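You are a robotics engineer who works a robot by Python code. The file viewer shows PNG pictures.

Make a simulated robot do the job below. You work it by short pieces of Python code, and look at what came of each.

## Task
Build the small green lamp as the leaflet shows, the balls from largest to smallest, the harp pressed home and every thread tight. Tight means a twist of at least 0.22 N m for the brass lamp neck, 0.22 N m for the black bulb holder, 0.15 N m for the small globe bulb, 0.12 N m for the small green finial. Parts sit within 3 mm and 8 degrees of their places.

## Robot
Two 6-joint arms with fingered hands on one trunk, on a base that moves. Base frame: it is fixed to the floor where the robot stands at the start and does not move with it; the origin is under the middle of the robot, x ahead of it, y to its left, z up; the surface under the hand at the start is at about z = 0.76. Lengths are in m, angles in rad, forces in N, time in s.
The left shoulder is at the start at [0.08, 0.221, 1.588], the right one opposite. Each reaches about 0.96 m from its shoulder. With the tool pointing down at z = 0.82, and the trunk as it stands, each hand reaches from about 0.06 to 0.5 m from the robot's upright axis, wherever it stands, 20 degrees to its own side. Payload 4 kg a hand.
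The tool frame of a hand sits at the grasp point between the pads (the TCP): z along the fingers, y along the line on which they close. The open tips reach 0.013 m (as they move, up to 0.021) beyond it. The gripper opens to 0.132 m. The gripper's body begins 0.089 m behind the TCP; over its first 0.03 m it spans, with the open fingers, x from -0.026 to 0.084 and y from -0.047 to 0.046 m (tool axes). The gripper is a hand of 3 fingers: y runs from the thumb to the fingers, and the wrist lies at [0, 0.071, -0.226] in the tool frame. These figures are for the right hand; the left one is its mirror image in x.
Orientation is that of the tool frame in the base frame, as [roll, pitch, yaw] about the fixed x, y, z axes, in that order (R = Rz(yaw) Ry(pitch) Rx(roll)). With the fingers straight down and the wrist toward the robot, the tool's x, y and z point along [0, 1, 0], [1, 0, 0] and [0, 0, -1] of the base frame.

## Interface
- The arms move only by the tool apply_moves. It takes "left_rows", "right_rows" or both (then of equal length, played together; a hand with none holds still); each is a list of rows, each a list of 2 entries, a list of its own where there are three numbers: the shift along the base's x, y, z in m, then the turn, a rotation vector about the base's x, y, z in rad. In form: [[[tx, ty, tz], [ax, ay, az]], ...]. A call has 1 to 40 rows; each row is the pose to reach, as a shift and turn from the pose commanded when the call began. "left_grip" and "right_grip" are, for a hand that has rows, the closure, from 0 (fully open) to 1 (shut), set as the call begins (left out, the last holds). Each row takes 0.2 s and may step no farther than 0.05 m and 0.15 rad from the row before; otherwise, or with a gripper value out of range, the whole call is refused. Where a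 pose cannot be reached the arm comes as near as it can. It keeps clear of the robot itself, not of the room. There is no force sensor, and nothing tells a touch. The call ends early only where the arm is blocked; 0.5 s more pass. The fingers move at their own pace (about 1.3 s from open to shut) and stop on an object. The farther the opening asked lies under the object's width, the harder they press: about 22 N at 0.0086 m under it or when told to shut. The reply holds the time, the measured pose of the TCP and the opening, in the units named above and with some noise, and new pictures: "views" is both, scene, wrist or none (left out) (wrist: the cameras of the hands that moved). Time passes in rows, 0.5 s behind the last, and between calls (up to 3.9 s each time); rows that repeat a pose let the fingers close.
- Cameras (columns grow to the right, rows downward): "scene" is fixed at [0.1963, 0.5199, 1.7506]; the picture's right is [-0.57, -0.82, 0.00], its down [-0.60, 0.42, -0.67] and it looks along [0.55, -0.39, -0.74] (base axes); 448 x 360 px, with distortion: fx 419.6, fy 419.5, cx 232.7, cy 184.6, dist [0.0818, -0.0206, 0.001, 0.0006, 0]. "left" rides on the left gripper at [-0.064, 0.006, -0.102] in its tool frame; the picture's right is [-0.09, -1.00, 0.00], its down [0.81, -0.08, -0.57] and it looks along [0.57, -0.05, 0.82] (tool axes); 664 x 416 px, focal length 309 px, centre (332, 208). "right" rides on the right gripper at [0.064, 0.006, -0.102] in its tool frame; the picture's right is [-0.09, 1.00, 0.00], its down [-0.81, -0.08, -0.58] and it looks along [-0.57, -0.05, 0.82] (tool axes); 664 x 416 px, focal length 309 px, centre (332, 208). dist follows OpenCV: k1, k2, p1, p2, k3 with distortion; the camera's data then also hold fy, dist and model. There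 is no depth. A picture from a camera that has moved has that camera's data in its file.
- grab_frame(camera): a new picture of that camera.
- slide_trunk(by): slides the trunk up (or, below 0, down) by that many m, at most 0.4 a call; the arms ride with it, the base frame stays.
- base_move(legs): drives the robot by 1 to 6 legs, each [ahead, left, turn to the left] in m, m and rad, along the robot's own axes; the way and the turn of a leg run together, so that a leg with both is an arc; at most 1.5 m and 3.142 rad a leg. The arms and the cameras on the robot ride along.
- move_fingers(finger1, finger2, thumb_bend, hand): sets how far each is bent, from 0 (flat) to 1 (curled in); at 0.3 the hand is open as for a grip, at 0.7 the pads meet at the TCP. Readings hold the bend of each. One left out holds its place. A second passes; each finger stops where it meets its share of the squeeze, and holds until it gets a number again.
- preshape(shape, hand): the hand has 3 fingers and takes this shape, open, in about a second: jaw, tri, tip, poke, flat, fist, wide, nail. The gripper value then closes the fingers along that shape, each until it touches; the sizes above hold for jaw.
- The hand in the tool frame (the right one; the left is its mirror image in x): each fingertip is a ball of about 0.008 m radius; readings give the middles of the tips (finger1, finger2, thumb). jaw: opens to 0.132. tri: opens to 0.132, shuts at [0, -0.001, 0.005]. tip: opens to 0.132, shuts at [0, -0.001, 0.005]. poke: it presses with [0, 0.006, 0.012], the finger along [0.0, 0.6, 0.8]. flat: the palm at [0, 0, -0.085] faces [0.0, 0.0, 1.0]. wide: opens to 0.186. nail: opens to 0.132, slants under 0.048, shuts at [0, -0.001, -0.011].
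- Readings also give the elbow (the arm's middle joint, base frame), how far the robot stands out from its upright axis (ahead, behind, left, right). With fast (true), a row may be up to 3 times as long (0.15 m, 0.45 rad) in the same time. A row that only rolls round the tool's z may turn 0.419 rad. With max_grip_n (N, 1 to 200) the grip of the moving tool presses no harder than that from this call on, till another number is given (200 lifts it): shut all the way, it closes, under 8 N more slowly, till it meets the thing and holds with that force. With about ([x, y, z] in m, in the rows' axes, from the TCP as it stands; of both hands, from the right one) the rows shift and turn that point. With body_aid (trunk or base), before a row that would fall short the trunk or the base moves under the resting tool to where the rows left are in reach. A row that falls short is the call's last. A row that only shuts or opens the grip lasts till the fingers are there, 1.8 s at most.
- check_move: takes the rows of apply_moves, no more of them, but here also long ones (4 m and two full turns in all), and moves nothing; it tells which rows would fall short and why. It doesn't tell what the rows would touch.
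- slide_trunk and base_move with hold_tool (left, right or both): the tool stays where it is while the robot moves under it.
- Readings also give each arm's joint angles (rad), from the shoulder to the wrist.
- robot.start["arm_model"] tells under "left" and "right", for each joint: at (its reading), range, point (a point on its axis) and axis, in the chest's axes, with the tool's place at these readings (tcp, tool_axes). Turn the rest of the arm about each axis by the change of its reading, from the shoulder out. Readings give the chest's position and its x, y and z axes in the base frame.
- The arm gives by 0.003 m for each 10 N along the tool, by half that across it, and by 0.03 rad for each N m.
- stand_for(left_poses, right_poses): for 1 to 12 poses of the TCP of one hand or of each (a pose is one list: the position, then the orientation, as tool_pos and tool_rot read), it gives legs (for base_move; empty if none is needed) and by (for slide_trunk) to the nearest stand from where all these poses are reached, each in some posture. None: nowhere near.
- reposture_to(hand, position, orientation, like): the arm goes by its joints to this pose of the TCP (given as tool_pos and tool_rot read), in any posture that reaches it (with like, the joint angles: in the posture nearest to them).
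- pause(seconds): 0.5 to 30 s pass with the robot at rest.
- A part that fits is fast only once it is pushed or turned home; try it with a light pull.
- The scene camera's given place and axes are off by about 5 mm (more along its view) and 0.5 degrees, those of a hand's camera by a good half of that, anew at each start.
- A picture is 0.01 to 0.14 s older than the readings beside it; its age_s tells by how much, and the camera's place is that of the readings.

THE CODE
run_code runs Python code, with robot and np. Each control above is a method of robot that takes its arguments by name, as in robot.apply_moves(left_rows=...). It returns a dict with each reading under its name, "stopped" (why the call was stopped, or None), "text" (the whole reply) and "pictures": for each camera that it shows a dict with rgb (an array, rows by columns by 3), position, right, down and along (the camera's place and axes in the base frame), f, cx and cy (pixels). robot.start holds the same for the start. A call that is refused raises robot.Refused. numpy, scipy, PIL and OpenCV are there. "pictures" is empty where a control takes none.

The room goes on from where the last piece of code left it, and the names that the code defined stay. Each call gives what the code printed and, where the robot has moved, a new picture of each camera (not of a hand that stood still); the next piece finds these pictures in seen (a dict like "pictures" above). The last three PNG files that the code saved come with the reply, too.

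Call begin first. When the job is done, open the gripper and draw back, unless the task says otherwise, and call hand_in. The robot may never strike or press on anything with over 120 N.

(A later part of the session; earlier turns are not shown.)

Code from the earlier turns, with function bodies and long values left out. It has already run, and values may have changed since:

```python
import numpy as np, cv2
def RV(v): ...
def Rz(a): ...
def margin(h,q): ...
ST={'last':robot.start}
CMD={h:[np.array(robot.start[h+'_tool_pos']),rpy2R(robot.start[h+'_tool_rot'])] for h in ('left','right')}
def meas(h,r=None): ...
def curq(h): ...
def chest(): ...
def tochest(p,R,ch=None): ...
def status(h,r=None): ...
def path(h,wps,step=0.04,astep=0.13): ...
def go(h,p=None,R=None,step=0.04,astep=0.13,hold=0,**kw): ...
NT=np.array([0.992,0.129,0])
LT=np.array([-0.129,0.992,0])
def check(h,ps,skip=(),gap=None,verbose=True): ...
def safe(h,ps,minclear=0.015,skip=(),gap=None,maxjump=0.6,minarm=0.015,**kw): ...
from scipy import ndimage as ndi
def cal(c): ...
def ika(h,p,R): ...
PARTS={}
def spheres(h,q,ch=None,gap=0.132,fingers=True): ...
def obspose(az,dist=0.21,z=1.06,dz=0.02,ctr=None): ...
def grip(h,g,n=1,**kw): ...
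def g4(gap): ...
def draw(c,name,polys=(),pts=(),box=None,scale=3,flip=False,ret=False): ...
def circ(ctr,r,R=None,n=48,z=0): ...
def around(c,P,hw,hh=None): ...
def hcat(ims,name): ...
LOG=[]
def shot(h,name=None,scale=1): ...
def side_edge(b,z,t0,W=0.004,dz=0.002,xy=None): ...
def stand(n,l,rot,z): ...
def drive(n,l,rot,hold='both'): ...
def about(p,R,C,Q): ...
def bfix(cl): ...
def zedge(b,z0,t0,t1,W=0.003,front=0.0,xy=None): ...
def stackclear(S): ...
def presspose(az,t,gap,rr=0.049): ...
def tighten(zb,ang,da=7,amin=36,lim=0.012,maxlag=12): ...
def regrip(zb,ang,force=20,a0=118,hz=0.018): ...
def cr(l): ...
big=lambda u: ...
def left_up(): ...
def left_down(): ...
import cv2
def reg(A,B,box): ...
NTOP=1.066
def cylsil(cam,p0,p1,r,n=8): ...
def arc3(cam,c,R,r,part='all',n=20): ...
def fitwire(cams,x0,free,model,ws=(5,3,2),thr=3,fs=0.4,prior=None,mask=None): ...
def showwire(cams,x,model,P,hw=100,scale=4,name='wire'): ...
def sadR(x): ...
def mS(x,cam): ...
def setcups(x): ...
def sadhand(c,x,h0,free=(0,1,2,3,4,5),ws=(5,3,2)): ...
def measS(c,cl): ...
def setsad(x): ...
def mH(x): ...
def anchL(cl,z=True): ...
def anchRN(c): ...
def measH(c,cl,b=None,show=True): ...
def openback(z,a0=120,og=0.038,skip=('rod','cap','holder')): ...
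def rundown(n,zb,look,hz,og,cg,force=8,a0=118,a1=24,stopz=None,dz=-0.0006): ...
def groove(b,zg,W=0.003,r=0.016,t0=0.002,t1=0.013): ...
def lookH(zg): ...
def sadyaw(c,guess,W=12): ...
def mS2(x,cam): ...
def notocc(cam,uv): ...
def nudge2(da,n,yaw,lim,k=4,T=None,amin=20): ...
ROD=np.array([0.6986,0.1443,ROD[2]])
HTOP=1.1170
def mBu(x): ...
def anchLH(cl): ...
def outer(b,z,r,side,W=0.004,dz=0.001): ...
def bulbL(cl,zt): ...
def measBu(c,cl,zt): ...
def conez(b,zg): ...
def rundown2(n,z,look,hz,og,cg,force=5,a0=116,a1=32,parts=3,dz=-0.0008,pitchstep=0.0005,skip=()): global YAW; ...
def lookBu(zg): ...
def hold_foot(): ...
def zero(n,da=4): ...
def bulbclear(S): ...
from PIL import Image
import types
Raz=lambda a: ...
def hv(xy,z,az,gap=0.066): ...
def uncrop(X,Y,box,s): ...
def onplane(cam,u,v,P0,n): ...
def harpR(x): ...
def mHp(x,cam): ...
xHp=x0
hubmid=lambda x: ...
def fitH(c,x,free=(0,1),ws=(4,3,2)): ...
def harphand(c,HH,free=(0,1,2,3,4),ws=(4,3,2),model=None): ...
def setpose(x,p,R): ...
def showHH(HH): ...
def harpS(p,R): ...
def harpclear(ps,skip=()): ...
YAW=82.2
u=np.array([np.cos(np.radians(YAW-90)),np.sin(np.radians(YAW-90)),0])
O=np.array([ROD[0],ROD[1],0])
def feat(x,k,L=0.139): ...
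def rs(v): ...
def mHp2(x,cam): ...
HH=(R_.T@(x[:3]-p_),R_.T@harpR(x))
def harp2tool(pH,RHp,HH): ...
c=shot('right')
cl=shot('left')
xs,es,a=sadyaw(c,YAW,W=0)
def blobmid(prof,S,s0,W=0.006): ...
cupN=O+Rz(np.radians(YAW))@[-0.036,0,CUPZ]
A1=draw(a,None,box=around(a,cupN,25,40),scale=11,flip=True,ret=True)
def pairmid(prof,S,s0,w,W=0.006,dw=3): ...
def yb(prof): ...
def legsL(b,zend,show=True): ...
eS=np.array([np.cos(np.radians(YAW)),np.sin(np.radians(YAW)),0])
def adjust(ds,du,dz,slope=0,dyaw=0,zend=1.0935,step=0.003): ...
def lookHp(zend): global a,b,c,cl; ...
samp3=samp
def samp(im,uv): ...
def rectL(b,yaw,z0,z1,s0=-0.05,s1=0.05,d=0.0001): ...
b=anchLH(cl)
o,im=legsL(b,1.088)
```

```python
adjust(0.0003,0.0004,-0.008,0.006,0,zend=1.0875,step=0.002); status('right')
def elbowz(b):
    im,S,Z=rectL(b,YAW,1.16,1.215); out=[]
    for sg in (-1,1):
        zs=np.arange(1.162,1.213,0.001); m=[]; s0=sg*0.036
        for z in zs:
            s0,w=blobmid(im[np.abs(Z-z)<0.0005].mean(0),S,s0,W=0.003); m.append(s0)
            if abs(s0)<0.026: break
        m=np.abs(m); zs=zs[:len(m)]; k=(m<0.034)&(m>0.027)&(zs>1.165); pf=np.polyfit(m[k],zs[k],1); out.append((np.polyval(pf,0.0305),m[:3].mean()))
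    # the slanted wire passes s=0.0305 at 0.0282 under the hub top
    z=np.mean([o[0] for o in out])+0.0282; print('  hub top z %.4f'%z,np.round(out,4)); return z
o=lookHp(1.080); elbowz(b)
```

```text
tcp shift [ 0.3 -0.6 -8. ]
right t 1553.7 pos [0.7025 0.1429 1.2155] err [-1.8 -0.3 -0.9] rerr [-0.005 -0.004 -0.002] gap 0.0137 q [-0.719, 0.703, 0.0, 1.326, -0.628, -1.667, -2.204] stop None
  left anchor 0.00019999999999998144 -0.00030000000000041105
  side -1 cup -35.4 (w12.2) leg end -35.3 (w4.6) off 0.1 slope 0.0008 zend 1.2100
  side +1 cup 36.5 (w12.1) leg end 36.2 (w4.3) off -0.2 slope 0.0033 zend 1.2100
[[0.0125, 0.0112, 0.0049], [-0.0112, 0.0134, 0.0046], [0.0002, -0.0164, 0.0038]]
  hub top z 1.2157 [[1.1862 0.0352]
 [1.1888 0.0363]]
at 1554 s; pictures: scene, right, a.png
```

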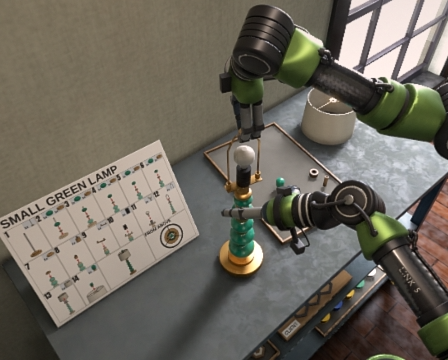

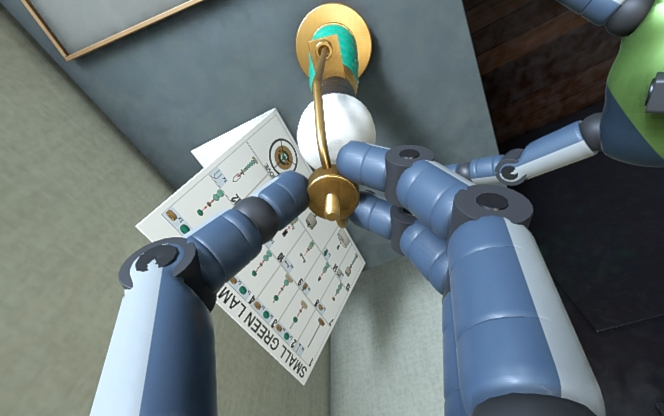

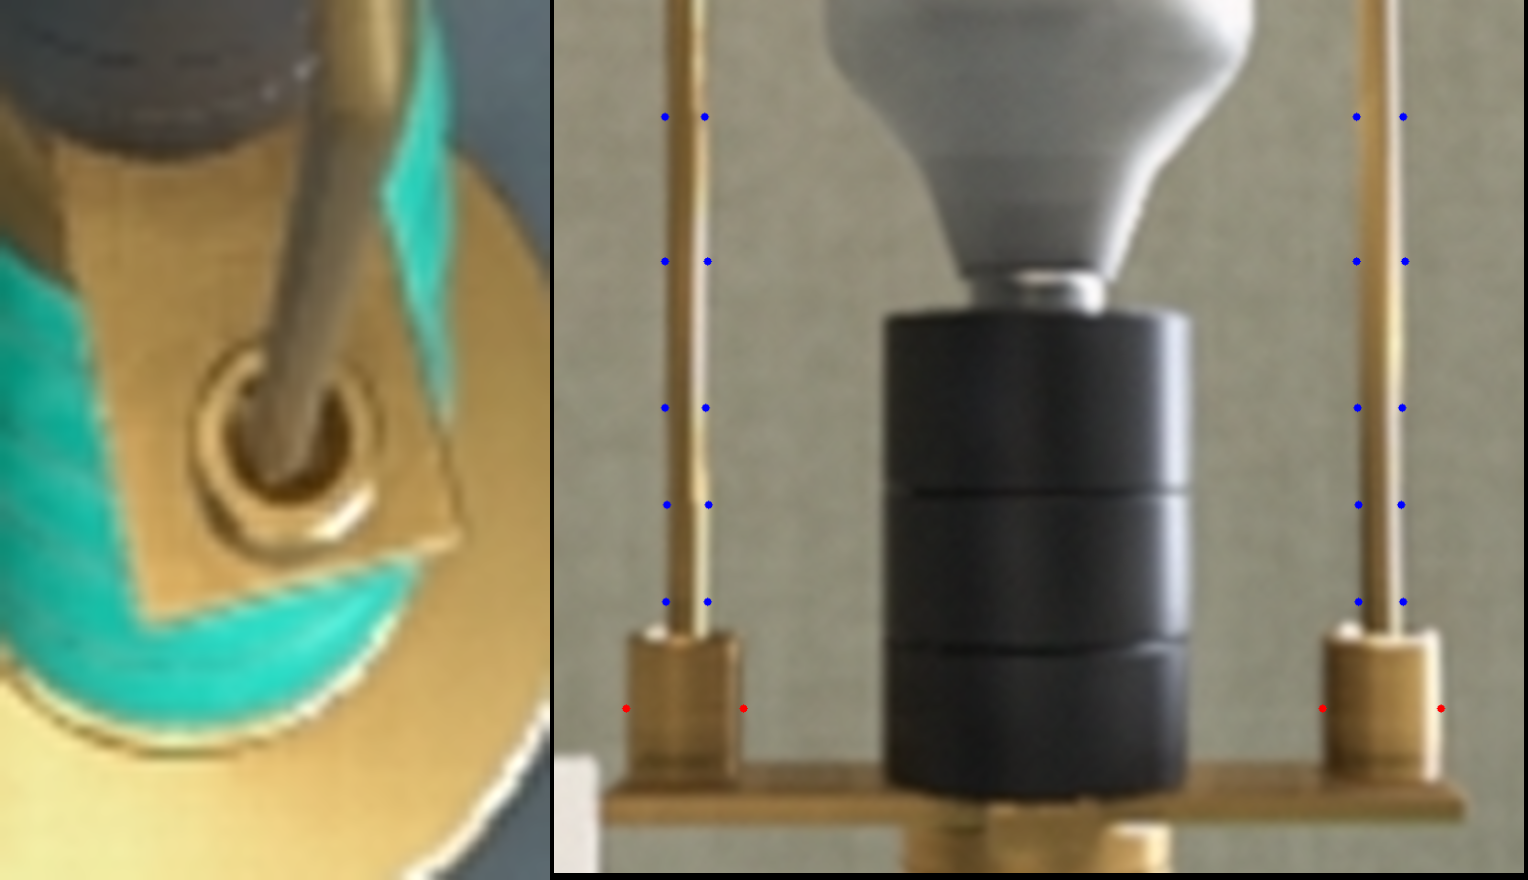

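```python
def hubR(c,zh):
    "hub offset from the lamp axis across the harp plane, right camera anchored on the saddle"
    xs,es,a=sadyaw(c,YAW,W=0); a=dict(a); a['position']=a['position']-(xs[:3]-[ROD[0],ROD[1],NTOP])
    p_,R_=cal(c)['tool']; x=setpose(xHp,p_+R_@HH[0]-(xs[:3]-[ROD[0],ROD[1],NTOP]),Rz(np.radians(YAW))); x[17]=-0.04
    x,e=fitwire([a],x,[0,1,2],lambda x,cam:mHp(x,cam)[:7],ws=(3,2)); d=x[:3]-O
    print('  hub along %.1f across %.1f z %.4f e %.2f saddle %.1f (%.2f)'%(d@eS*1e3,d@u*1e3,x[2],e,np.degrees(xs[3]),es)); return d@eS,d@u,x[2]
hubR(c,1.2157)
def pressstep(dz,du=0):
    global c,cl,b
    go('right',CMD['right'][0]+[0,0,dz]+u*du,step=0.002,hold=1); c=shot('right'); cl=shot('left'); b=anchLH(cl); z=elbowz(b)
    pm,Rm=meas('right'); print('  cmd z %.4f lag'%CMD['right'][0][2],np.round((pm-CMD['right'][0])*1000,1),np.round(np.array(ST['last']['right_fingertips'])[:,1:]*1000,1).tolist()); hubR(c,z); return z
z=pressstep(-0.002,-0.0015); z=pressstep(-0.002); z=pressstep(-0.002)
```

```text
hub along 2.1 across 2.4 z 1.2150 e 0.49 saddle 82.2 (0.25)
  left anchor 0.00019999999999998144 -0.00030000000000041105
  hub top z 1.2139 [[1.184  0.0349]
 [1.1875 0.0365]]
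  cmd z 1.2144 lag [-1.5 -0.7 -0.8] [[11.2, 4.9], [13.4, 4.6], [-16.4, 3.8]]
  hub along 3.0 across 1.9 z 1.2117 e 0.50 saddle 82.8 (0.42)
  left anchor -1.734723475976807e-17 -0.00030000000000041105
  hub top z 1.2119 [[1.1822 0.0351]
 [1.1853 0.0364]]
  cmd z 1.2124 lag [-1.1 -0.1 -0.5] [[11.2, 4.9], [13.4, 4.6], [-16.4, 3.8]]
  hub along 2.5 across 2.1 z 1.2100 e 0.63 saddle 83.2 (0.39)
  left anchor 9.999999999998205e-05 -0.00030000000000041105
  hub top z 1.2099 [[1.1803 0.0353]
 [1.1831 0.0364]]
  cmd z 1.2104 lag [-0.4 -1.  -1. ] [[11.2, 4.9], [13.4, 4.6], [-16.4, 3.8]]
  hub along 2.1 across 1.9 z 1.2078 e 0.51 saddle 82.6 (0.42)
at 1555 s; pictures: scene, right
```

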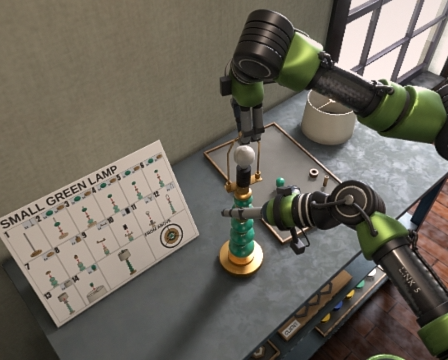

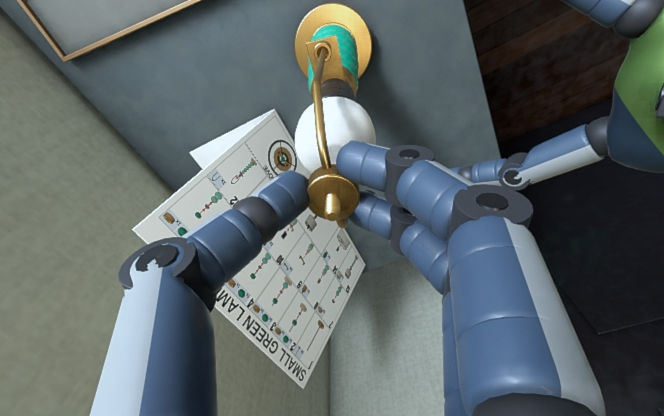

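```python
z=pressstep(-0.002,-0.001); z=pressstep(-0.002); z=pressstep(-0.002)
draw(b,'a',box=around(b,O+[0,0,1.145],90,125),scale=4.5,flip=True)
```

```text
left anchor -1.734723475976807e-17 -0.00030000000000041105
  hub top z 1.2085 [[1.1787 0.0352]
 [1.1819 0.0367]]
  cmd z 1.2084 lag [-0.2  0.6 -0.7] [[11.2, 4.9], [13.4, 4.6], [-16.4, 3.8]]
  hub along 2.8 across 1.1 z 1.2056 e 0.56 saddle 82.9 (0.45)
  left anchor 0.00029999999999998084 -0.00030000000000041105
  hub top z 1.2085 [[1.1789 0.0354]
 [1.1816 0.0365]]
  cmd z 1.2064 lag [-0.4  0.2  0.9] [[11.2, 4.9], [13.4, 4.6], [-16.4, 3.8]]
  hub along 2.6 across 0.9 z 1.2053 e 0.53 saddle 82.5 (0.28)
  left anchor 0.00019999999999998144 -0.001200000000000312
  hub top z 1.2093 [[1.1799 0.0356]
 [1.1823 0.0366]]
  cmd z 1.2044 lag [-2. -1.  2.] [[10.1, 4.2], [13.4, 4.6], [-16.4, 3.8]]
  hub along 0.6 across 0.7 z 1.2077 e 0.38 saddle 83.4 (0.32)
at 1557 s; pictures: scene, a.png
```

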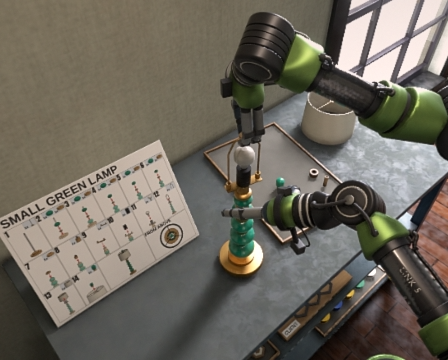

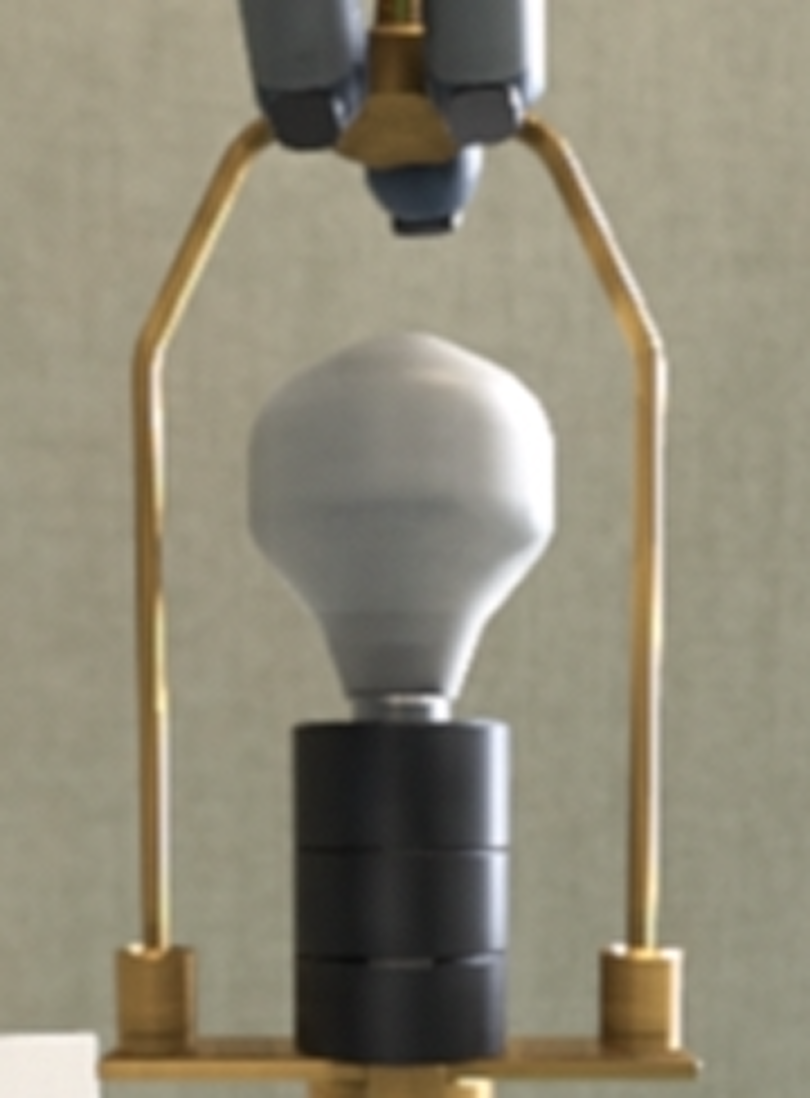

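```python
B0=anchLH(LOG[-3]); print(LOG[-3]['hand'])
def elbow2(cl):
    b=bfix(cl); im,S,Z=rectL(b,YAW,1.172,1.195); out=[]
    for sg in (-1,1):
        zs=np.arange(1.176,1.191,0.001); m=[pairmid(im[np.abs(Z-z)<0.0005].mean(0),S,sg*(0.0305-0.5*(z-1.1803))+0.0006,0.0042,W=0.003)[0] for z in zs]
        out.append(np.mean(np.abs(m)+0.5*(zs-1.1803)))
    return (np.mean(out)-0.0305)/0.5+1.2085,(out[1]-out[0])/2
print([np.round(elbow2(cc),4) for cc in LOG[-9:] if cc['hand']=='left'])
def pressstep2(dz):
    global c,cl
    go('right',CMD['right'][0]+[0,0,dz],step=0.002,hold=2); cl=shot('left'); z,s=elbow2(cl)
    pm,Rm=meas('right'); print('  cmd z %.4f hub %.4f s %.1f lag'%(CMD['right'][0][2],z,s*1e3),np.round((pm-CMD['right'][0])*1000,1),np.round(np.array(ST['last']['right_fingertips'])[:,1:]*1000,1).tolist()); return z
go('right',CMD['right'][0]+[0,0,0.002],step=0.002)
grip('right',1.0,n=2,max_grip_n=22)
for dz in (0,-0.002,-0.0015,-0.0015,-0.0015): pressstep2(dz)
b=bfix(cl); draw(b,'a',box=around(b,O+[0,0,1.145],90,125),scale=4.5,flip=True)
```

```text
left anchor 0.00029999999999998084 -0.00030000000000041105
left
[array([1.2119, 0.001 ]), array([1.2099, 0.001 ]), array([1.2087, 0.0013]), array([1.2086, 0.0012]), array([1.2084, 0.0012])]
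  cmd z 1.2064 hub 1.2092 s 0.9 lag [-1.8 -1.2  0.1] [[10.1, 4.2], [13.1, 3.4], [-15.1, 2.7]]
  cmd z 1.2044 hub 1.2089 s 1.1 lag [-1.8 -1.3  1.8] [[10.1, 4.2], [13.1, 3.4], [-15.1, 2.7]]
  cmd z 1.2029 hub 1.2092 s 1.5 lag [-2.  -1.1  3.2] [[10.1, 4.2], [13.1, 3.4], [-15.1, 2.7]]
  cmd z 1.2014 hub 1.2085 s 1.4 lag [-1.9 -1.2  4.5] [[10.1, 4.2], [13.1, 3.4], [-15.1, 2.7]]
  cmd z 1.1999 hub 1.2089 s 1.7 lag [-0.8 -0.2  5.7] [[10.1, 4.2], [13.1, 3.4], [-15.1, 2.7]]
at 1562 s; pictures: scene, a.png
```

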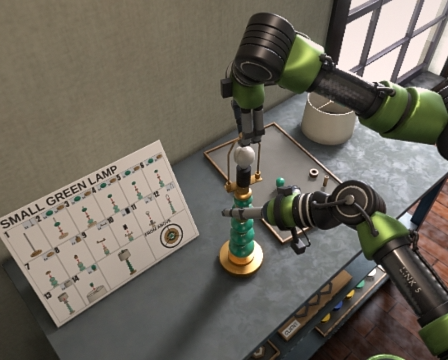

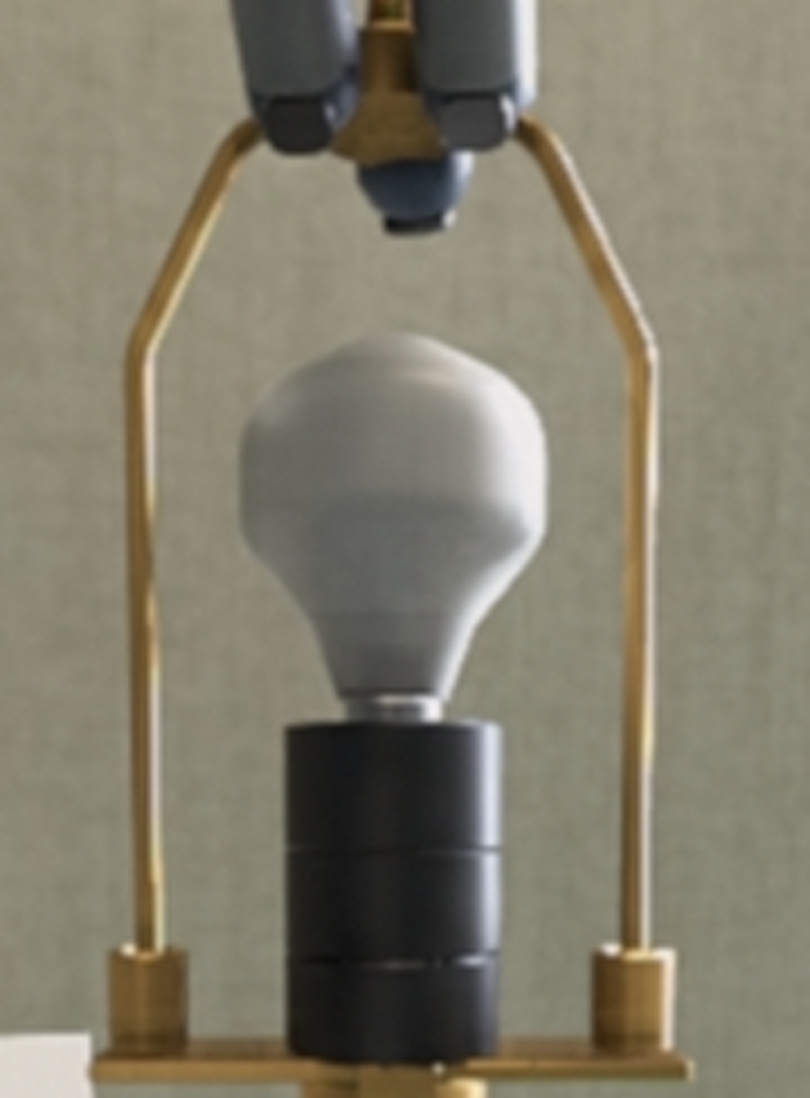

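```python
for dz in (0.003,0.002,0.0015,0.001,0.001,0.001): pressstep2(dz)
b=bfix(cl); draw(b,'a',box=around(b,O+[0,0,1.145],90,125),scale=4.5,flip=True)
```

```text
cmd z 1.2029 hub 1.2092 s 1.6 lag [-0.9 -0.2  3. ] [[10.1, 4.2], [13.1, 3.4], [-15.1, 2.7]]
  cmd z 1.2049 hub 1.2092 s 1.0 lag [-0.7 -0.3  1.2] [[10.1, 4.2], [13.1, 3.4], [-15.1, 2.7]]
  cmd z 1.2064 hub 1.2091 s 1.1 lag [-1.2 -0.4 -0.3] [[10.1, 4.2], [13.1, 3.4], [-15.1, 2.7]]
  cmd z 1.2074 hub 1.2091 s 0.6 lag [-1.  -0.6 -1.2] [[10.1, 4.2], [13.1, 3.4], [-15.1, 2.7]]
  cmd z 1.2084 hub 1.2097 s 0.7 lag [-1.3 -0.5 -2. ] [[10.1, 4.2], [13.1, 3.4], [-15.1, 2.7]]
  cmd z 1.2094 hub 1.2098 s 0.6 lag [-1.1 -0.6 -2.8] [[11.8, 5.5], [13.1, 3.4], [-15.1, 2.7]]
at 1567 s; pictures: scene, a.png
```

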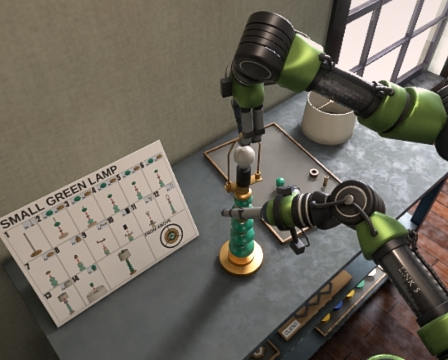

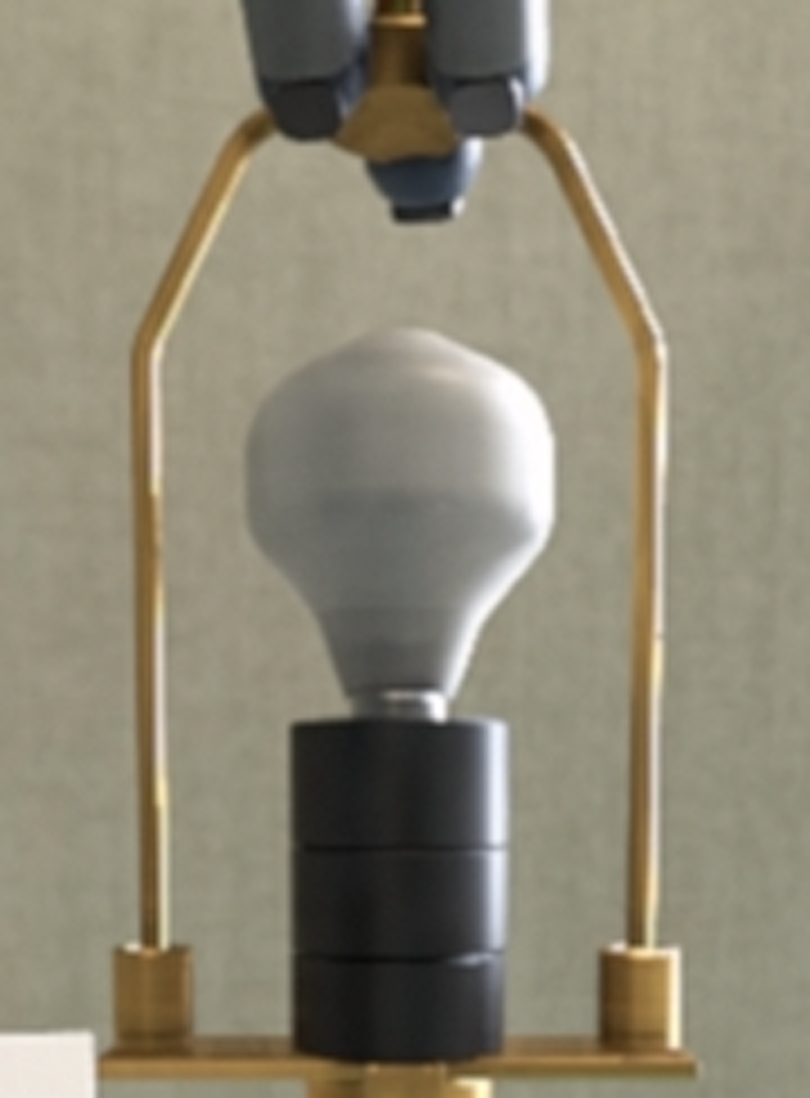

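```python
for dz in (-0.003,-0.003,-0.003): pressstep2(dz)
go('right',CMD['right'][0]+[0,0,0.006],step=0.002,hold=1)
grip('right',g4(0.05),n=2); status('right'); cl=shot('left')
for cc in [c_ for c_ in LOG[-17:] if c_['hand']=='left']:
    b=bfix(cc); zt=zedge(b,HTOP,-0.01,0.01,W=0.004,front=-0.016); e1_=side_edge(b,1.105,-0.016,W=0.003,dz=0.004); z,s=elbow2(cc); print('hub-holder %.1f holder %.1f lat %.1f hub s %.1f'%((z-zt)*1e3,(zt-HTOP)*1e3,(e1_+0.016)*1e3,s*1e3))
go('right',CMD['right'][0]+[0,0,0.035],step=0.01,hold=1); c=shot('right'); cl=shot('left')
b=bfix(cl); draw(b,'a',box=around(b,O+[0,0,1.145],90,135),scale=4.2,flip=True)
```

```text
cmd z 1.2064 hub 1.2091 s 0.9 lag [-1.3 -0.6 -0.3] [[9.8, 3.8], [13.1, 3.4], [-15.1, 2.7]]
  cmd z 1.2034 hub 1.2090 s 1.1 lag [-1.1 -0.5  2.4] [[9.8, 3.8], [13.1, 3.4], [-15.1, 2.7]]
  cmd z 1.2004 hub 1.2089 s 1.7 lag [-1.7 -0.6  5.2] [[9.8, 3.8], [13.1, 3.4], [-15.8, 3.6]]
right t 1571.7 pos [0.7001 0.1424 1.2059] err [-1.7 -1.2 -0.5] rerr [-0.004 -0.005 -0.002] gap 0.0502 q [-0.721, 0.691, 0.0, 1.318, -0.628, -1.651, -2.189] stop None
hub-holder 91.6 holder -0.2 lat -0.0 hub s 1.2
hub-holder 92.3 holder -0.1 lat -0.0 hub s 0.9
hub-holder 92.1 holder -0.2 lat -0.1 hub s 1.1
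hub-holder 92.5 holder -0.3 lat -0.5 hub s 1.5
hub-holder 91.9 holder -0.4 lat -0.4 hub s 1.4
hub-holder 92.2 holder -0.3 lat -0.6 hub s 1.7
hub-holder 92.5 holder -0.3 lat -0.5 hub s 1.6
hub-holder 92.4 holder -0.2 lat -0.0 hub s 1.0
hub-holder 92.3 holder -0.2 lat -0.1 hub s 1.1
hub-holder 92.2 holder -0.1 lat 0.1 hub s 0.6
hub-holder 92.7 holder -0.0 lat -0.0 hub s 0.7
hub-holder 92.7 holder 0.1 lat 0.2 hub s 0.6
hub-holder 92.2 holder -0.1 lat -0.0 hub s 0.9
hub-holder 92.2 holder -0.2 lat -0.1 hub s 1.1
hub-holder 92.2 holder -0.3 lat -0.6 hub s 1.7
hub-holder 91.9 holder -0.0 lat 0.1 hub s 0.6
at 1573 s; pictures: scene, right, a.png
```

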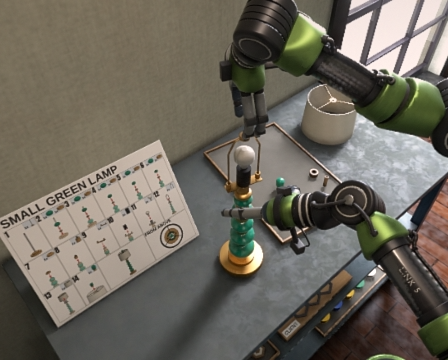

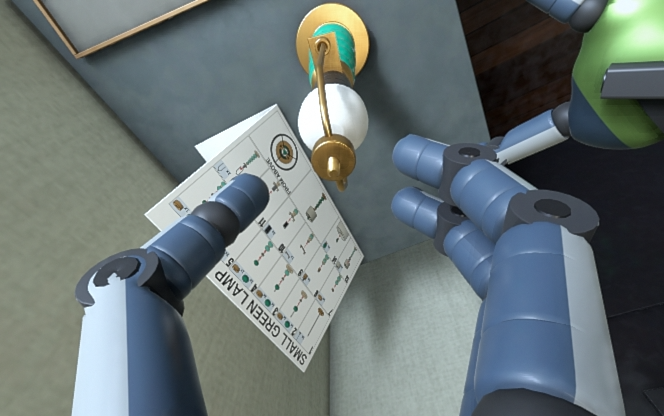

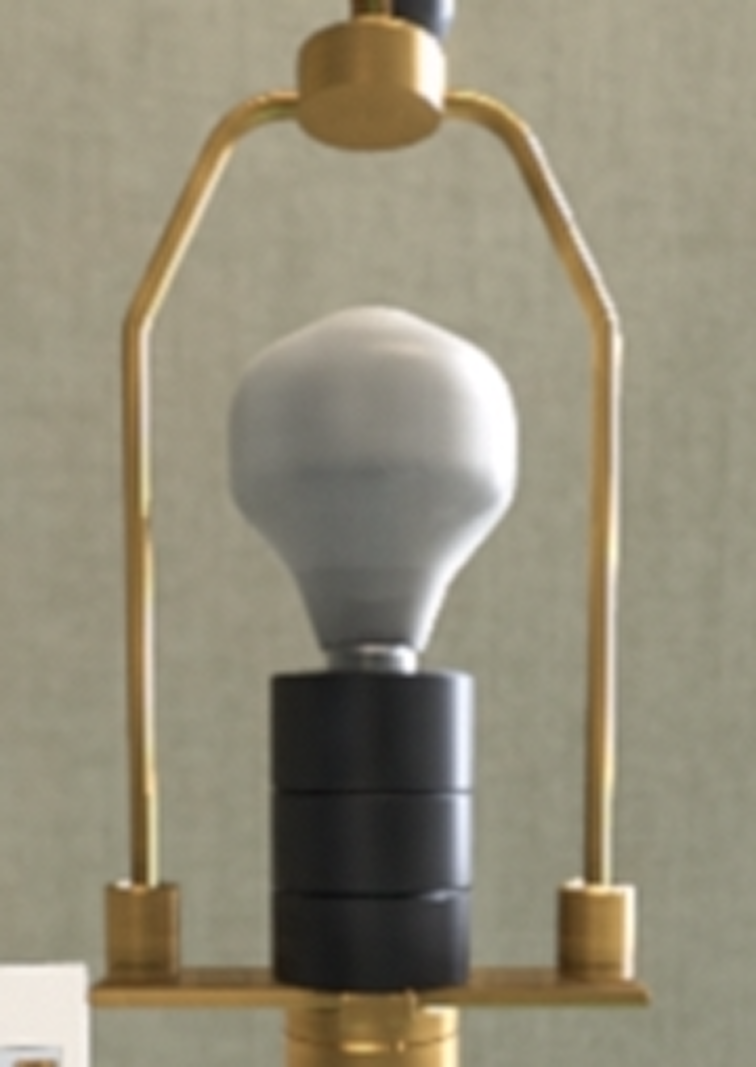

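```python
HUBZ=1.2088; STZ=HUBZ+0.012; YAW=82.6
eS=np.array([np.cos(np.radians(YAW)),np.sin(np.radians(YAW)),0]); u=np.array([eS[1],-eS[0],0])
def setharp():
    for i,(s,z0,z1) in enumerate([(0.036,1.08,HUBZ-0.037),(0.03,HUBZ-0.037,HUBZ-0.02),(0.024,HUBZ-0.025,HUBZ-0.008),(0.016,HUBZ-0.012,HUBZ-0.005)]):
        for sg in (1,-1): P=O+eS*sg*s; PARTS['hw%d%+d'%(i,sg)]=[P[0],P[1],0.004,z1,z0]
    PARTS['hub']=[O[0],O[1],0.011,HUBZ,HUBZ-0.01]; PARTS['stud']=[O[0],O[1],0.0025,STZ,HUBZ]
setharp()
SHC=np.array([0.974,-0.44])
def azr(p,ch,mm=0.1):
    ok=[az for az in range(-90,150,5) if any(q[4]<0 and q[5]<0 and margin('right',q)>mm for q in ika('right',*tochest(p,Raz(az),ch)))]
    return (min(ok),max(ok)) if ok else None
for st in [(0.12,-0.10,0.0),(0.16,-0.10,0.0),(0.16,-0.085,0.33),(0.16,-0.2,0.3),(0.16,-0.3,0.3),(0.16,-0.2,0.6),(0.16,-0.3,0.0),(0.16,-0.4,0.3)]:
    ch=stand(*st,1.586); ch2=stand(*st,1.45)
    print(st,'shade',[azr(np.r_[SHC,z],ch) for z in (0.88,1.05,1.2,1.36)],'low',azr(np.r_[SHC,0.88],ch2),'rod',[azr(O+[0,0,z],ch) for z in (1.21,1.36)])
print(ST['last']['stands out'],NT,LT)
```

```text
(0.12, -0.1, 0.0) shade [None, None, (40, 65), (20, 65)] low None rod [(45, 115), (70, 115)]
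(0.16, -0.1, 0.0) shade [None, (55, 70), (5, 65), (-10, 60)] low None rod [(55, 120), (85, 115)]
(0.16, -0.085, 0.33) shade [None, (5, 60), (-40, 55), (-5, 55)] low (20, 60) rod [(70, 120), None]
(0.16, -0.2, 0.3) shade [None, (-15, 70), (-10, 65), (20, 60)] low (0, 70) rod [(60, 130), (95, 125)]
(0.16, -0.3, 0.3) shade [None, (-25, 80), (5, 75), (35, 70)] low (-10, 80) rod [(45, 135), (70, 130)]
(0.16, -0.2, 0.6) shade [(55, 70), (-50, 65), (-10, 60), (25, 55)] low (-35, 65) rod [(75, 125), None]
(0.16, -0.3, 0.0) shade [None, (30, 80), (-15, 80), (20, 75)] low (45, 85) rod [(100, 135), (85, 130)]
(0.16, -0.4, 0.3) shade [None, (-20, 85), (15, 85), (45, 80)] low (0, 90) rod [(125, 140), (105, 140)]
[0.663, 0.29, 0.312, 0.32] [0.992 0.129 0.   ] [-0.129  0.992  0.   ]
at 1573 s; pictures: none, as the robot has not moved
```

```python
ps=path('right',[(O+[0,0,1.27],Raz(74),0.02),((0.72,-0.03,1.26),Raz(70),0.035),((0.76,-0.25,1.10),Raz(40),0.035),((0.80,-0.36,1.00),Raz(-20),0.035)])
safe('right',ps,gap=0.05,minclear=0.01); go('right',hold=1); status('right'); SV=[shot('right')]
Image.fromarray(SV[0]['rgb'][::-1,::-1]).resize((1328,832),Image.BICUBIC).save('a.png')
for az in (-40,-60,-80): print(az,[ (np.round(q,1),round(margin('right',q),2)) for q in ika('right',*tochest(np.array([0.62,-0.42,0.92]),Raz(az),chest())) if q[4]<0 and margin('right',q)>0])
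```

```text
chk right n=25 ikerr 0.0000 margin 0.19 jump 0.13 clear 0.035 ('f2tip', 'stud', 0) arms 0.075 ('fore', 'other-fore', 0) qend [ 0.15  0.62  0.83 -0.66 -1.69 -1.24]
right t 1579.7 pos [ 0.7982 -0.3599  0.9976] err [-1.8  0.1 -2.4] rerr [ 0.001  0.001 -0.001] gap 0.05 q [0.15, 0.592, 0.0, 0.885, -0.66, -1.709, -1.25] stop None
-40 [(array([ 0.3,  0.2,  1.3, -0.6, -1.8, -1.1]), np.float64(0.2))]
-60 [(array([ 0.4,  0.2,  1.2, -0.5, -2. , -0.8]), np.float64(0.05))]
-80 []
at 1580 s; pictures: scene, right, a.png
```

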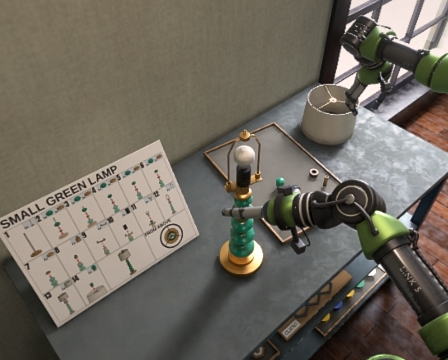

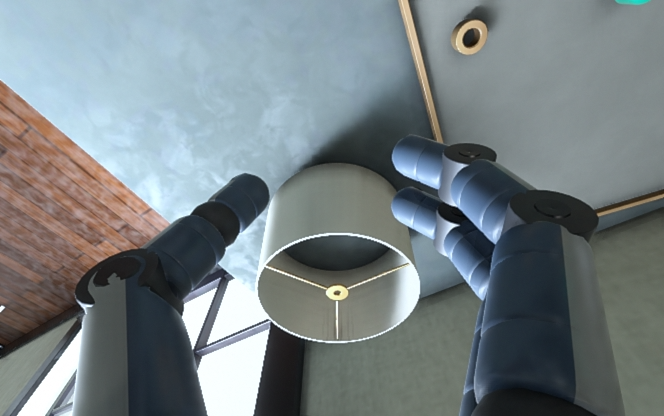

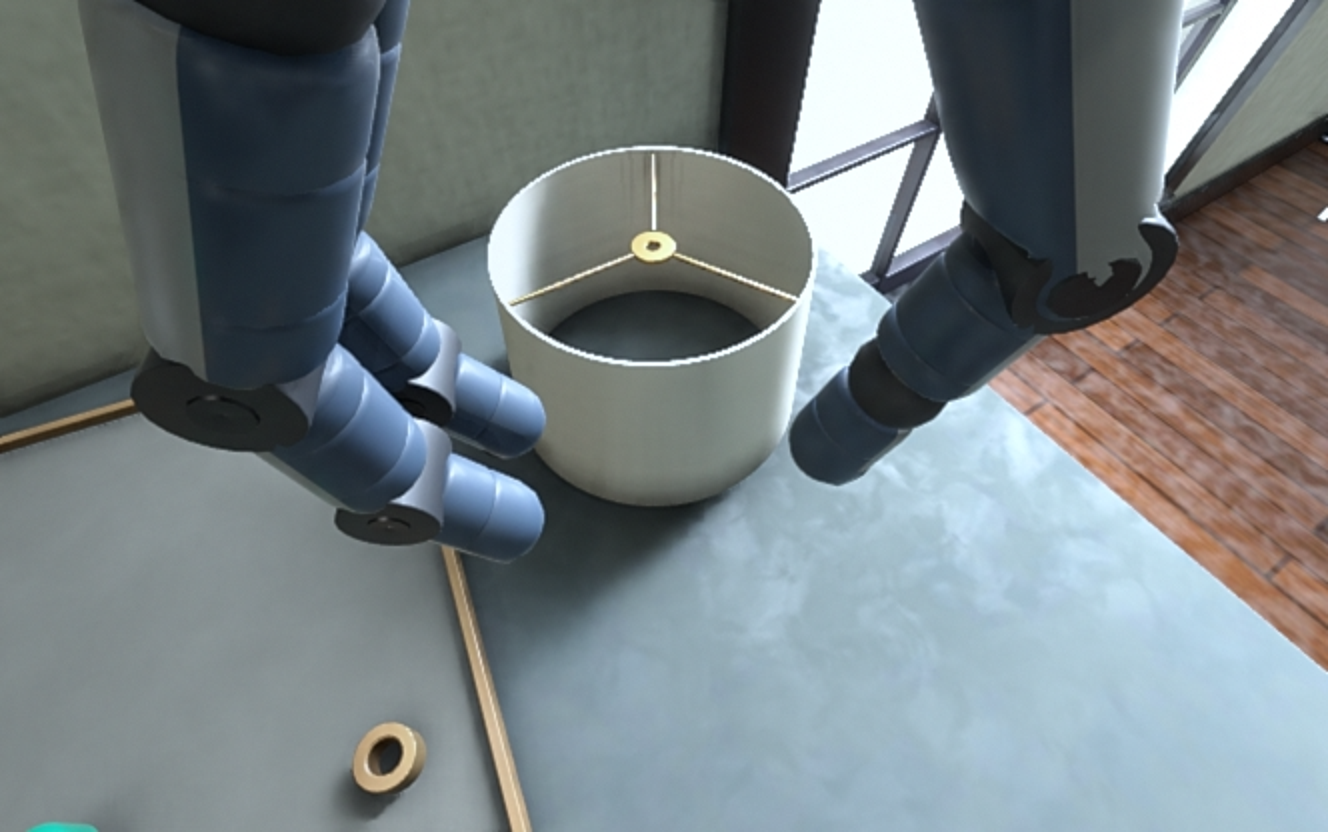

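```python
Rf=RV(np.array([0,0.12,0]))@Raz(-35); pf_=np.array([0.52,-0.50,0.93])
ps=path('right',[((0.70,-0.42,0.97),Raz(-25),0.035),(pf_,Rf,0.035)])
check('right',ps,gap=0.05)
safe('right',ps,gap=0.05,minclear=0.01); go('right',hold=1); c=shot('right'); a=cal(c)
cs_=[circ(np.r_[stand(0.16,l,0,0)[0][:2],0.0],0.34) for l in (-0.3,)]
draw(a,'a',polys=cs_,scale=2,flip=True)
```

```text
chk right n=10 ikerr 0.0000 margin 0.24 jump 0.10 clear 0.133 ('f2nailtip', 'shade', 0) arms 0.279 ('upper', 'other-fore', 0) qend [ 0.55  0.01  1.49 -0.74 -1.73 -1.45]
chk right n=10 ikerr 0.0000 margin 0.24 jump 0.10 clear 0.133 ('f2nailtip', 'shade', 0) arms 0.279 ('upper', 'other-fore', 0) qend [ 0.55  0.01  1.49 -0.74 -1.73 -1.45]
at 1583 s; pictures: scene, right, a.png
```

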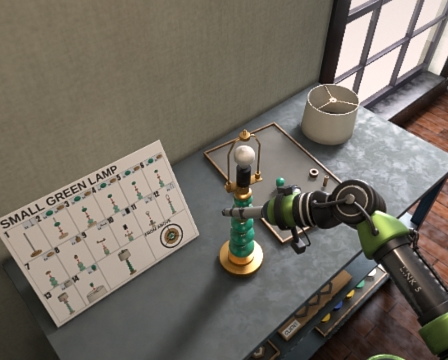

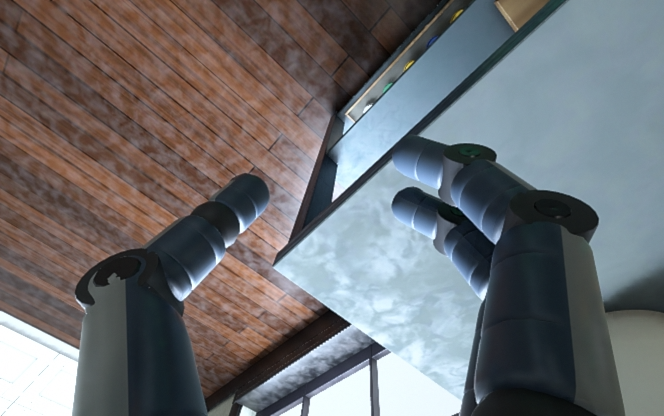

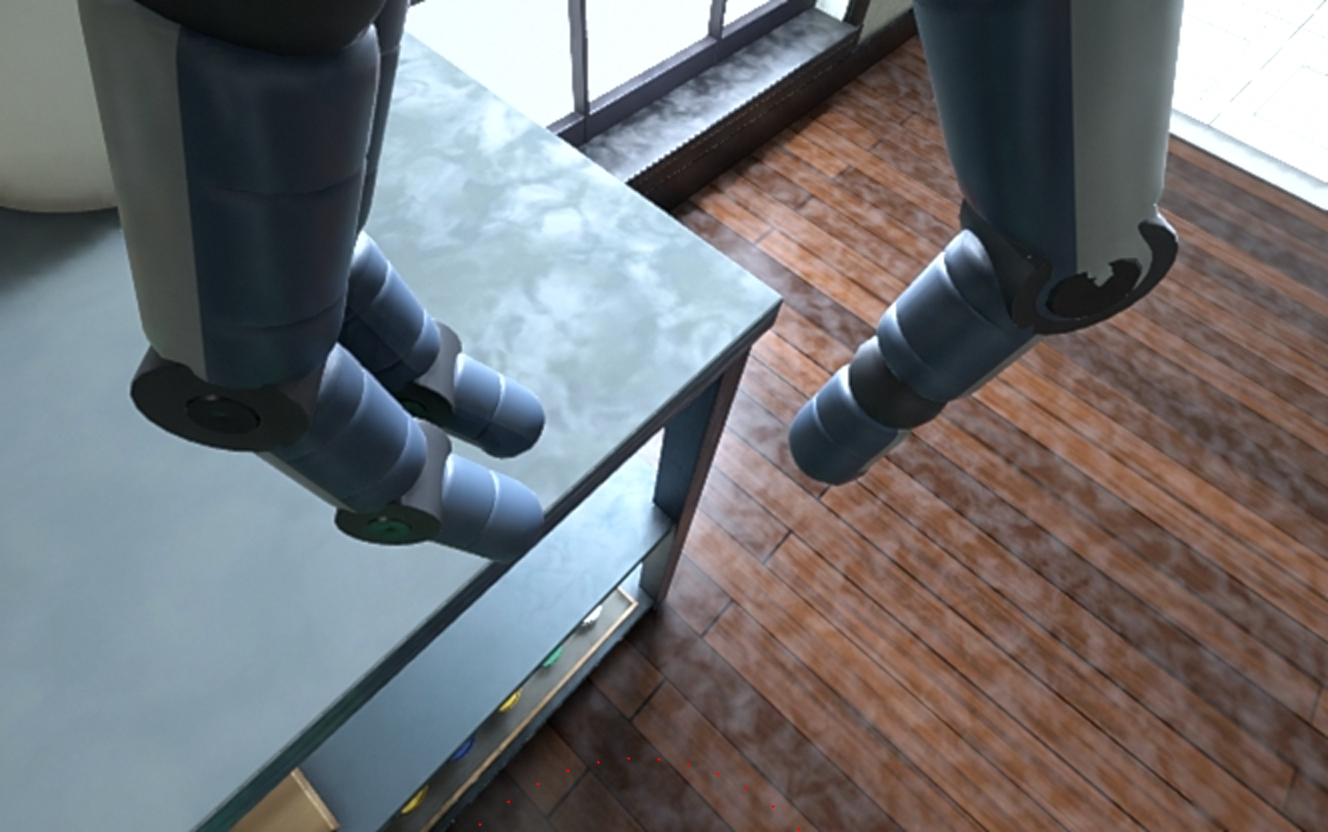

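```python
def solve(h,p,R,ch,like):
    s=[q for q in ika(h,*tochest(p,R,ch)) if margin(h,q)>0]
    if not s: return None
    return min(s,key=lambda q:np.abs(q-like).max())
def armgap(qr,ql,ch):
    A=spheres('right',qr,ch); B=spheres('left',ql,ch)
    return min((round(float(np.linalg.norm(x[0]-y[0])-x[1]-y[1]),3),x[2],y[2]) for x in A for y in B)
qL=curq('left'); qR0=np.array([-0.72,0.69,1.32,-0.63,-1.65,-2.19]); print(qL)
for st in [(0.12,-0.1,0),(0.15,-0.3,0.3),(0.15,-0.25,0.3)]:
    ch=stand(*st,1.586); qr=solve('right',O+[0,0,1.215],Raz(82),ch,qR0); qr2=solve('right',O+[0,0,1.35],Raz(82),ch,qR0)
    print(st,'right',np.round(qr,2),margin('right',qr),None if qr2 is None else (np.round(qr2,2),margin('right',qr2)))
    for az,d,z in [(-8,0.2,1.085),(-8,0.3,1.085),(-30,0.3,1.085),(-45,0.3,1.085),(-20,0.28,1.0),(-8,0.26,1.235),(-30,0.26,1.235),(-45,0.26,1.235)]:
        p,R=obspose(az,d,z); ql=solve('left',p,R,ch,qL)
        print('   ',az,d,z,None if ql is None else (np.round(ql,1),round(margin('left',ql),2),armgap(qr,ql,ch)))
```

```text
[-0.298 -0.34   2.051 -0.89  -1.009 -1.087]
(0.12, -0.1, 0) right [-0.72  0.7   1.32 -0.57 -1.59 -2.29] 0.41921997205512396 (array([-0.72,  0.88,  1.4 , -0.59, -1.81, -2.44]), np.float64(0.19326613500362644))
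    -8 0.2 1.085 (array([-0.3, -0.3,  2. , -0.9, -1. , -1.1]), np.float64(0.53), (0.06, 'f2nailtip', 'palm'))
    -8 0.3 1.085 (array([-0.3, -0.6,  2.2, -1. , -0.9, -1. ]), np.float64(0.36), (0.119, 'fore', 'fore'))
    -30 0.3 1.085 (array([ 0.5, -0.5,  2.1,  0.5, -0.6, -2.7]), np.float64(0.3), (0.144, 'f2nailtip', 'f2j2'))
    -45 0.3 1.085 (array([ 0.6, -0.2,  1.9, -2.3,  0.9,  0. ]), np.float64(0.58), (0.144, 'f2nailtip', 'f2j2'))
    -20 0.28 1.0 (array([ 0.2, -0.5,  1.9, -0.5, -0.3, -1.6]), np.float64(0.65), (0.175, 'f2nailtip', 'hand'))
    -8 0.26 1.235 (array([-0.3, -0.4,  2.5, -0.7, -1.3, -1.4]), np.float64(0.03), (0.051, 'fore', 'fore'))
    -30 0.26 1.235 (array([ 0.3, -0.3,  2.5,  0.2, -1.1, -2.3]), np.float64(0.1), (0.066, 'f1dist', 'f2nailtip'))
    -45 0.26 1.235 (array([ 0.5, -0.1,  2.3,  0.6, -1.2, -2.6]), np.float64(0.28), (0.066, 'f2dist', 'f2nailtip'))
(0.15, -0.3, 0.3) right [-0.71  0.93  0.88 -0.66 -1.58 -1.95] 0.4305278178218055 (array([-0.71,  1.07,  1.  , -0.68, -1.78, -2.12]), np.float64(0.22357742711204787))
    -8 0.2 1.085 (array([ 0.1, -0.2,  1.9, -0.2, -0.6, -1.9]), np.float64(0.65), (0.06, 'f2nailtip', 'palm'))
    -8 0.3 1.085 (array([ 0.4, -0.4,  2.1,  0.2, -0.6, -2.4]), np.float64(0.5), (0.144, 'f1nailtip', 'f2j2'))
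    -30 0.3 1.085 (array([ 0.6, -0.1,  1.8, -2.3,  1. ,  0.1]), np.float64(0.58), (0.144, 'f2nailtip', 'f2j2'))
    -45 0.3 1.085 (array([ 0.6,  0.2,  1.5, -2.1,  1.2, -0.2]), np.float64(0.74), (0.144, 'f2nailtip', 'f2j2'))
    -20 0.28 1.0 (array([ 0.5, -0.2,  1.7, -2.3,  0.6,  0.1]), np.float64(0.55), (0.175, 'f2nailtip', 'hand'))
    -8 0.26 1.235 (array([ 0.2, -0.2,  2.4,  0. , -1.1, -2.1]), np.float64(0.19), (0.073, 'f1j2', 'f2tip'))
    -30 0.26 1.235 (array([ 0.5,  0.1,  2.1,  0.6, -1.2, -2.7]), np.float64(0.33), (0.066, 'f1dist', 'f2nailtip'))
    -45 0.26 1.235 (array([ 0.5,  0.3,  1.8,  0.8, -1.3, -2.9]), np.float64(0.09), (0.066, 'f2dist', 'f2nailtip'))
(0.15, -0.25, 0.3) right [-0.66  0.78  1.17 -0.65 -1.66 -2.07] 0.34737269181231745 (array([-0.66,  0.95,  1.26, -0.69, -1.87, -2.24]), np.float64(0.14036782694524574))
    -8 0.2 1.085 (array([-0.1, -0.2,  2. , -0.4, -0.7, -1.7]), np.float64(0.61), (0.06, 'f2nailtip', 'palm'))
    -8 0.3 1.085 (array([ 0.2, -0.5,  2.1, -0.1, -0.5, -2. ]), np.float64(0.45), (0.144, 'f1nailtip', 'f2j2'))
    -30 0.3 1.085 (array([ 0.5, -0.2,  1.9, -2.3,  0.9,  0.1]), np.float64(0.52), (0.144, 'f2nailtip', 'f2j2'))
    -45 0.3 1.085 (array([ 0.5,  0.1,  1.6, -2.2,  1.1, -0.1]), np.float64(0.7), (0.144, 'f2nailtip', 'f2j2'))
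    -20 0.28 1.0 (array([ 0.3, -0.3,  1.7, -2.4,  0.5,  0.2]), np.float64(0.41), (0.175, 'f2nailtip', 'hand'))
    -8 0.26 1.235 (array([ 0.1, -0.3,  2.4, -0.2, -1.1, -2. ]), np.float64(0.13), (0.073, 'f1j2', 'f2tip'))
    -30 0.26 1.235 (array([ 0.4, -0. ,  2.2,  0.5, -1.2, -2.6]), np.float64(0.36), (0.066, 'f1dist', 'f2nailtip'))
    -45 0.26 1.235 (array([ 0.4,  0.2,  2. ,  0.8, -1.3, -2.8]), np.float64(0.16), (0.066, 'f2dist', 'f2nailtip'))
at 1583 s; pictures: none, as the robot has not moved
```

```python
OBS=obspose(-8,0.30,1.085)
safe('left',path('left',[(OBS[0],OBS[1],0.03)]),minclear=0.01); go('left',hold=1)
safe('right',path('right',[((0.70,-0.42,0.99),Raz(-10),0.035),((0.80,-0.38,1.00),Raz(20),0.035)]),gap=0.05,minclear=0.01)
drive(0.15,-0.30,0.3); status('right'); status('left'); print(chest()[0])
```

```text
Traceback (most recent call last):
  File "code282", line 2, in <module>
    safe('left',path('left',[(OBS[0],OBS[1],0.03)]),minclear=0.01); go('left',hold=1)
    ~~~~^^^^^^^^^^^^^^^^^^^^^^^^^^^^^^^^^^^^^^^^^^^^^^^^^^^^^^^^^^
TypeError: armgap() missing 1 required positional argument: 'ch'
at 1583 s; pictures: none, as the robot has not moved
```

```python
import dis,io
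arms2=armgap
users=[k for k,v in globals().items() if isinstance(v,types.FunctionType) and 'armgap' in v.__code__.co_names]; print(users)
for k in users:
    I=list(dis.get_instructions(globals()[k]))
    for i,x in enumerate(I):
        if x.argval=='armgap': print(k,[ (y.opname,y.argrepr) for y in I[max(0,i-25):i+45]])
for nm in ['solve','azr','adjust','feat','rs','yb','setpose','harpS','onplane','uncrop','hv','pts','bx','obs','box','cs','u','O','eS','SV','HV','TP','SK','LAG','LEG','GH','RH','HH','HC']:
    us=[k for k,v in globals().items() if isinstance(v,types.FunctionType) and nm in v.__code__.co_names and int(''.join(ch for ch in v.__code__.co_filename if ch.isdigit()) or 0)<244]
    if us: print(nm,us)
```

```text
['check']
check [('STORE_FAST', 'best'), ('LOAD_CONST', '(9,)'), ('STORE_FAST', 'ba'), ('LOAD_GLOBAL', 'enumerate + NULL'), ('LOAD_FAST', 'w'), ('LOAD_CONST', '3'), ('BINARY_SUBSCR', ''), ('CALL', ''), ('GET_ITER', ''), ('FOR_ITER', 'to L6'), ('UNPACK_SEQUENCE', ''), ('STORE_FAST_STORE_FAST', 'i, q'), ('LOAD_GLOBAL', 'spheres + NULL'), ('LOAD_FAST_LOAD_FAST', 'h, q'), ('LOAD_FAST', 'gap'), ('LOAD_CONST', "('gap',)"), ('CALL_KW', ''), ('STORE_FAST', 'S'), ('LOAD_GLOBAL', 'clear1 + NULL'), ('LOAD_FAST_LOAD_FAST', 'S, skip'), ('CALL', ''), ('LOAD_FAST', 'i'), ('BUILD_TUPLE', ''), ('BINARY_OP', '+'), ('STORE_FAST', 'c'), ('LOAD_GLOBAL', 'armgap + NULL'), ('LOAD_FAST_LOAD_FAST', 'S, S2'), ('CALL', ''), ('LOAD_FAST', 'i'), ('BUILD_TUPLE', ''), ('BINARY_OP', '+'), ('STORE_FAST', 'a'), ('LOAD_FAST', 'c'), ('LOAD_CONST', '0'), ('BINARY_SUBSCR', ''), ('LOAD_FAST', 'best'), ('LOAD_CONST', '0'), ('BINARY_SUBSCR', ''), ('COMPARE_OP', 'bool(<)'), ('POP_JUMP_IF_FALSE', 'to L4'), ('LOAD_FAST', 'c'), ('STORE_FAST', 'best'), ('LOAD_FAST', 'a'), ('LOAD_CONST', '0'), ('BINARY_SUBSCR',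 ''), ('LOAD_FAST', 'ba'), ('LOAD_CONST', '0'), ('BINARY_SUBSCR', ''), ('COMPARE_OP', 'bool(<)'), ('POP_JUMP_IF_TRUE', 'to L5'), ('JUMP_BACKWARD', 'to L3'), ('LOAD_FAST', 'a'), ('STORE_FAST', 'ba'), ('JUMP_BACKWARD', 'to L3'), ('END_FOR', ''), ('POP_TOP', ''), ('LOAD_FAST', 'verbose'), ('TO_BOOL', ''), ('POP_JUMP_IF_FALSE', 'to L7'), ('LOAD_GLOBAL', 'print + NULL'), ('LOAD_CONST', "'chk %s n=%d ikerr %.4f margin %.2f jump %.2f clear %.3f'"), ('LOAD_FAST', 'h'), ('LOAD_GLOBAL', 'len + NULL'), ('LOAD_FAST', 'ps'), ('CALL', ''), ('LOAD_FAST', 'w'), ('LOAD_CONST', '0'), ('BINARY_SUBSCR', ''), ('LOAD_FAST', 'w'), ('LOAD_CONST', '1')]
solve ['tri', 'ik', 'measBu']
at 1583 s; pictures: none, as the robot has not moved
```

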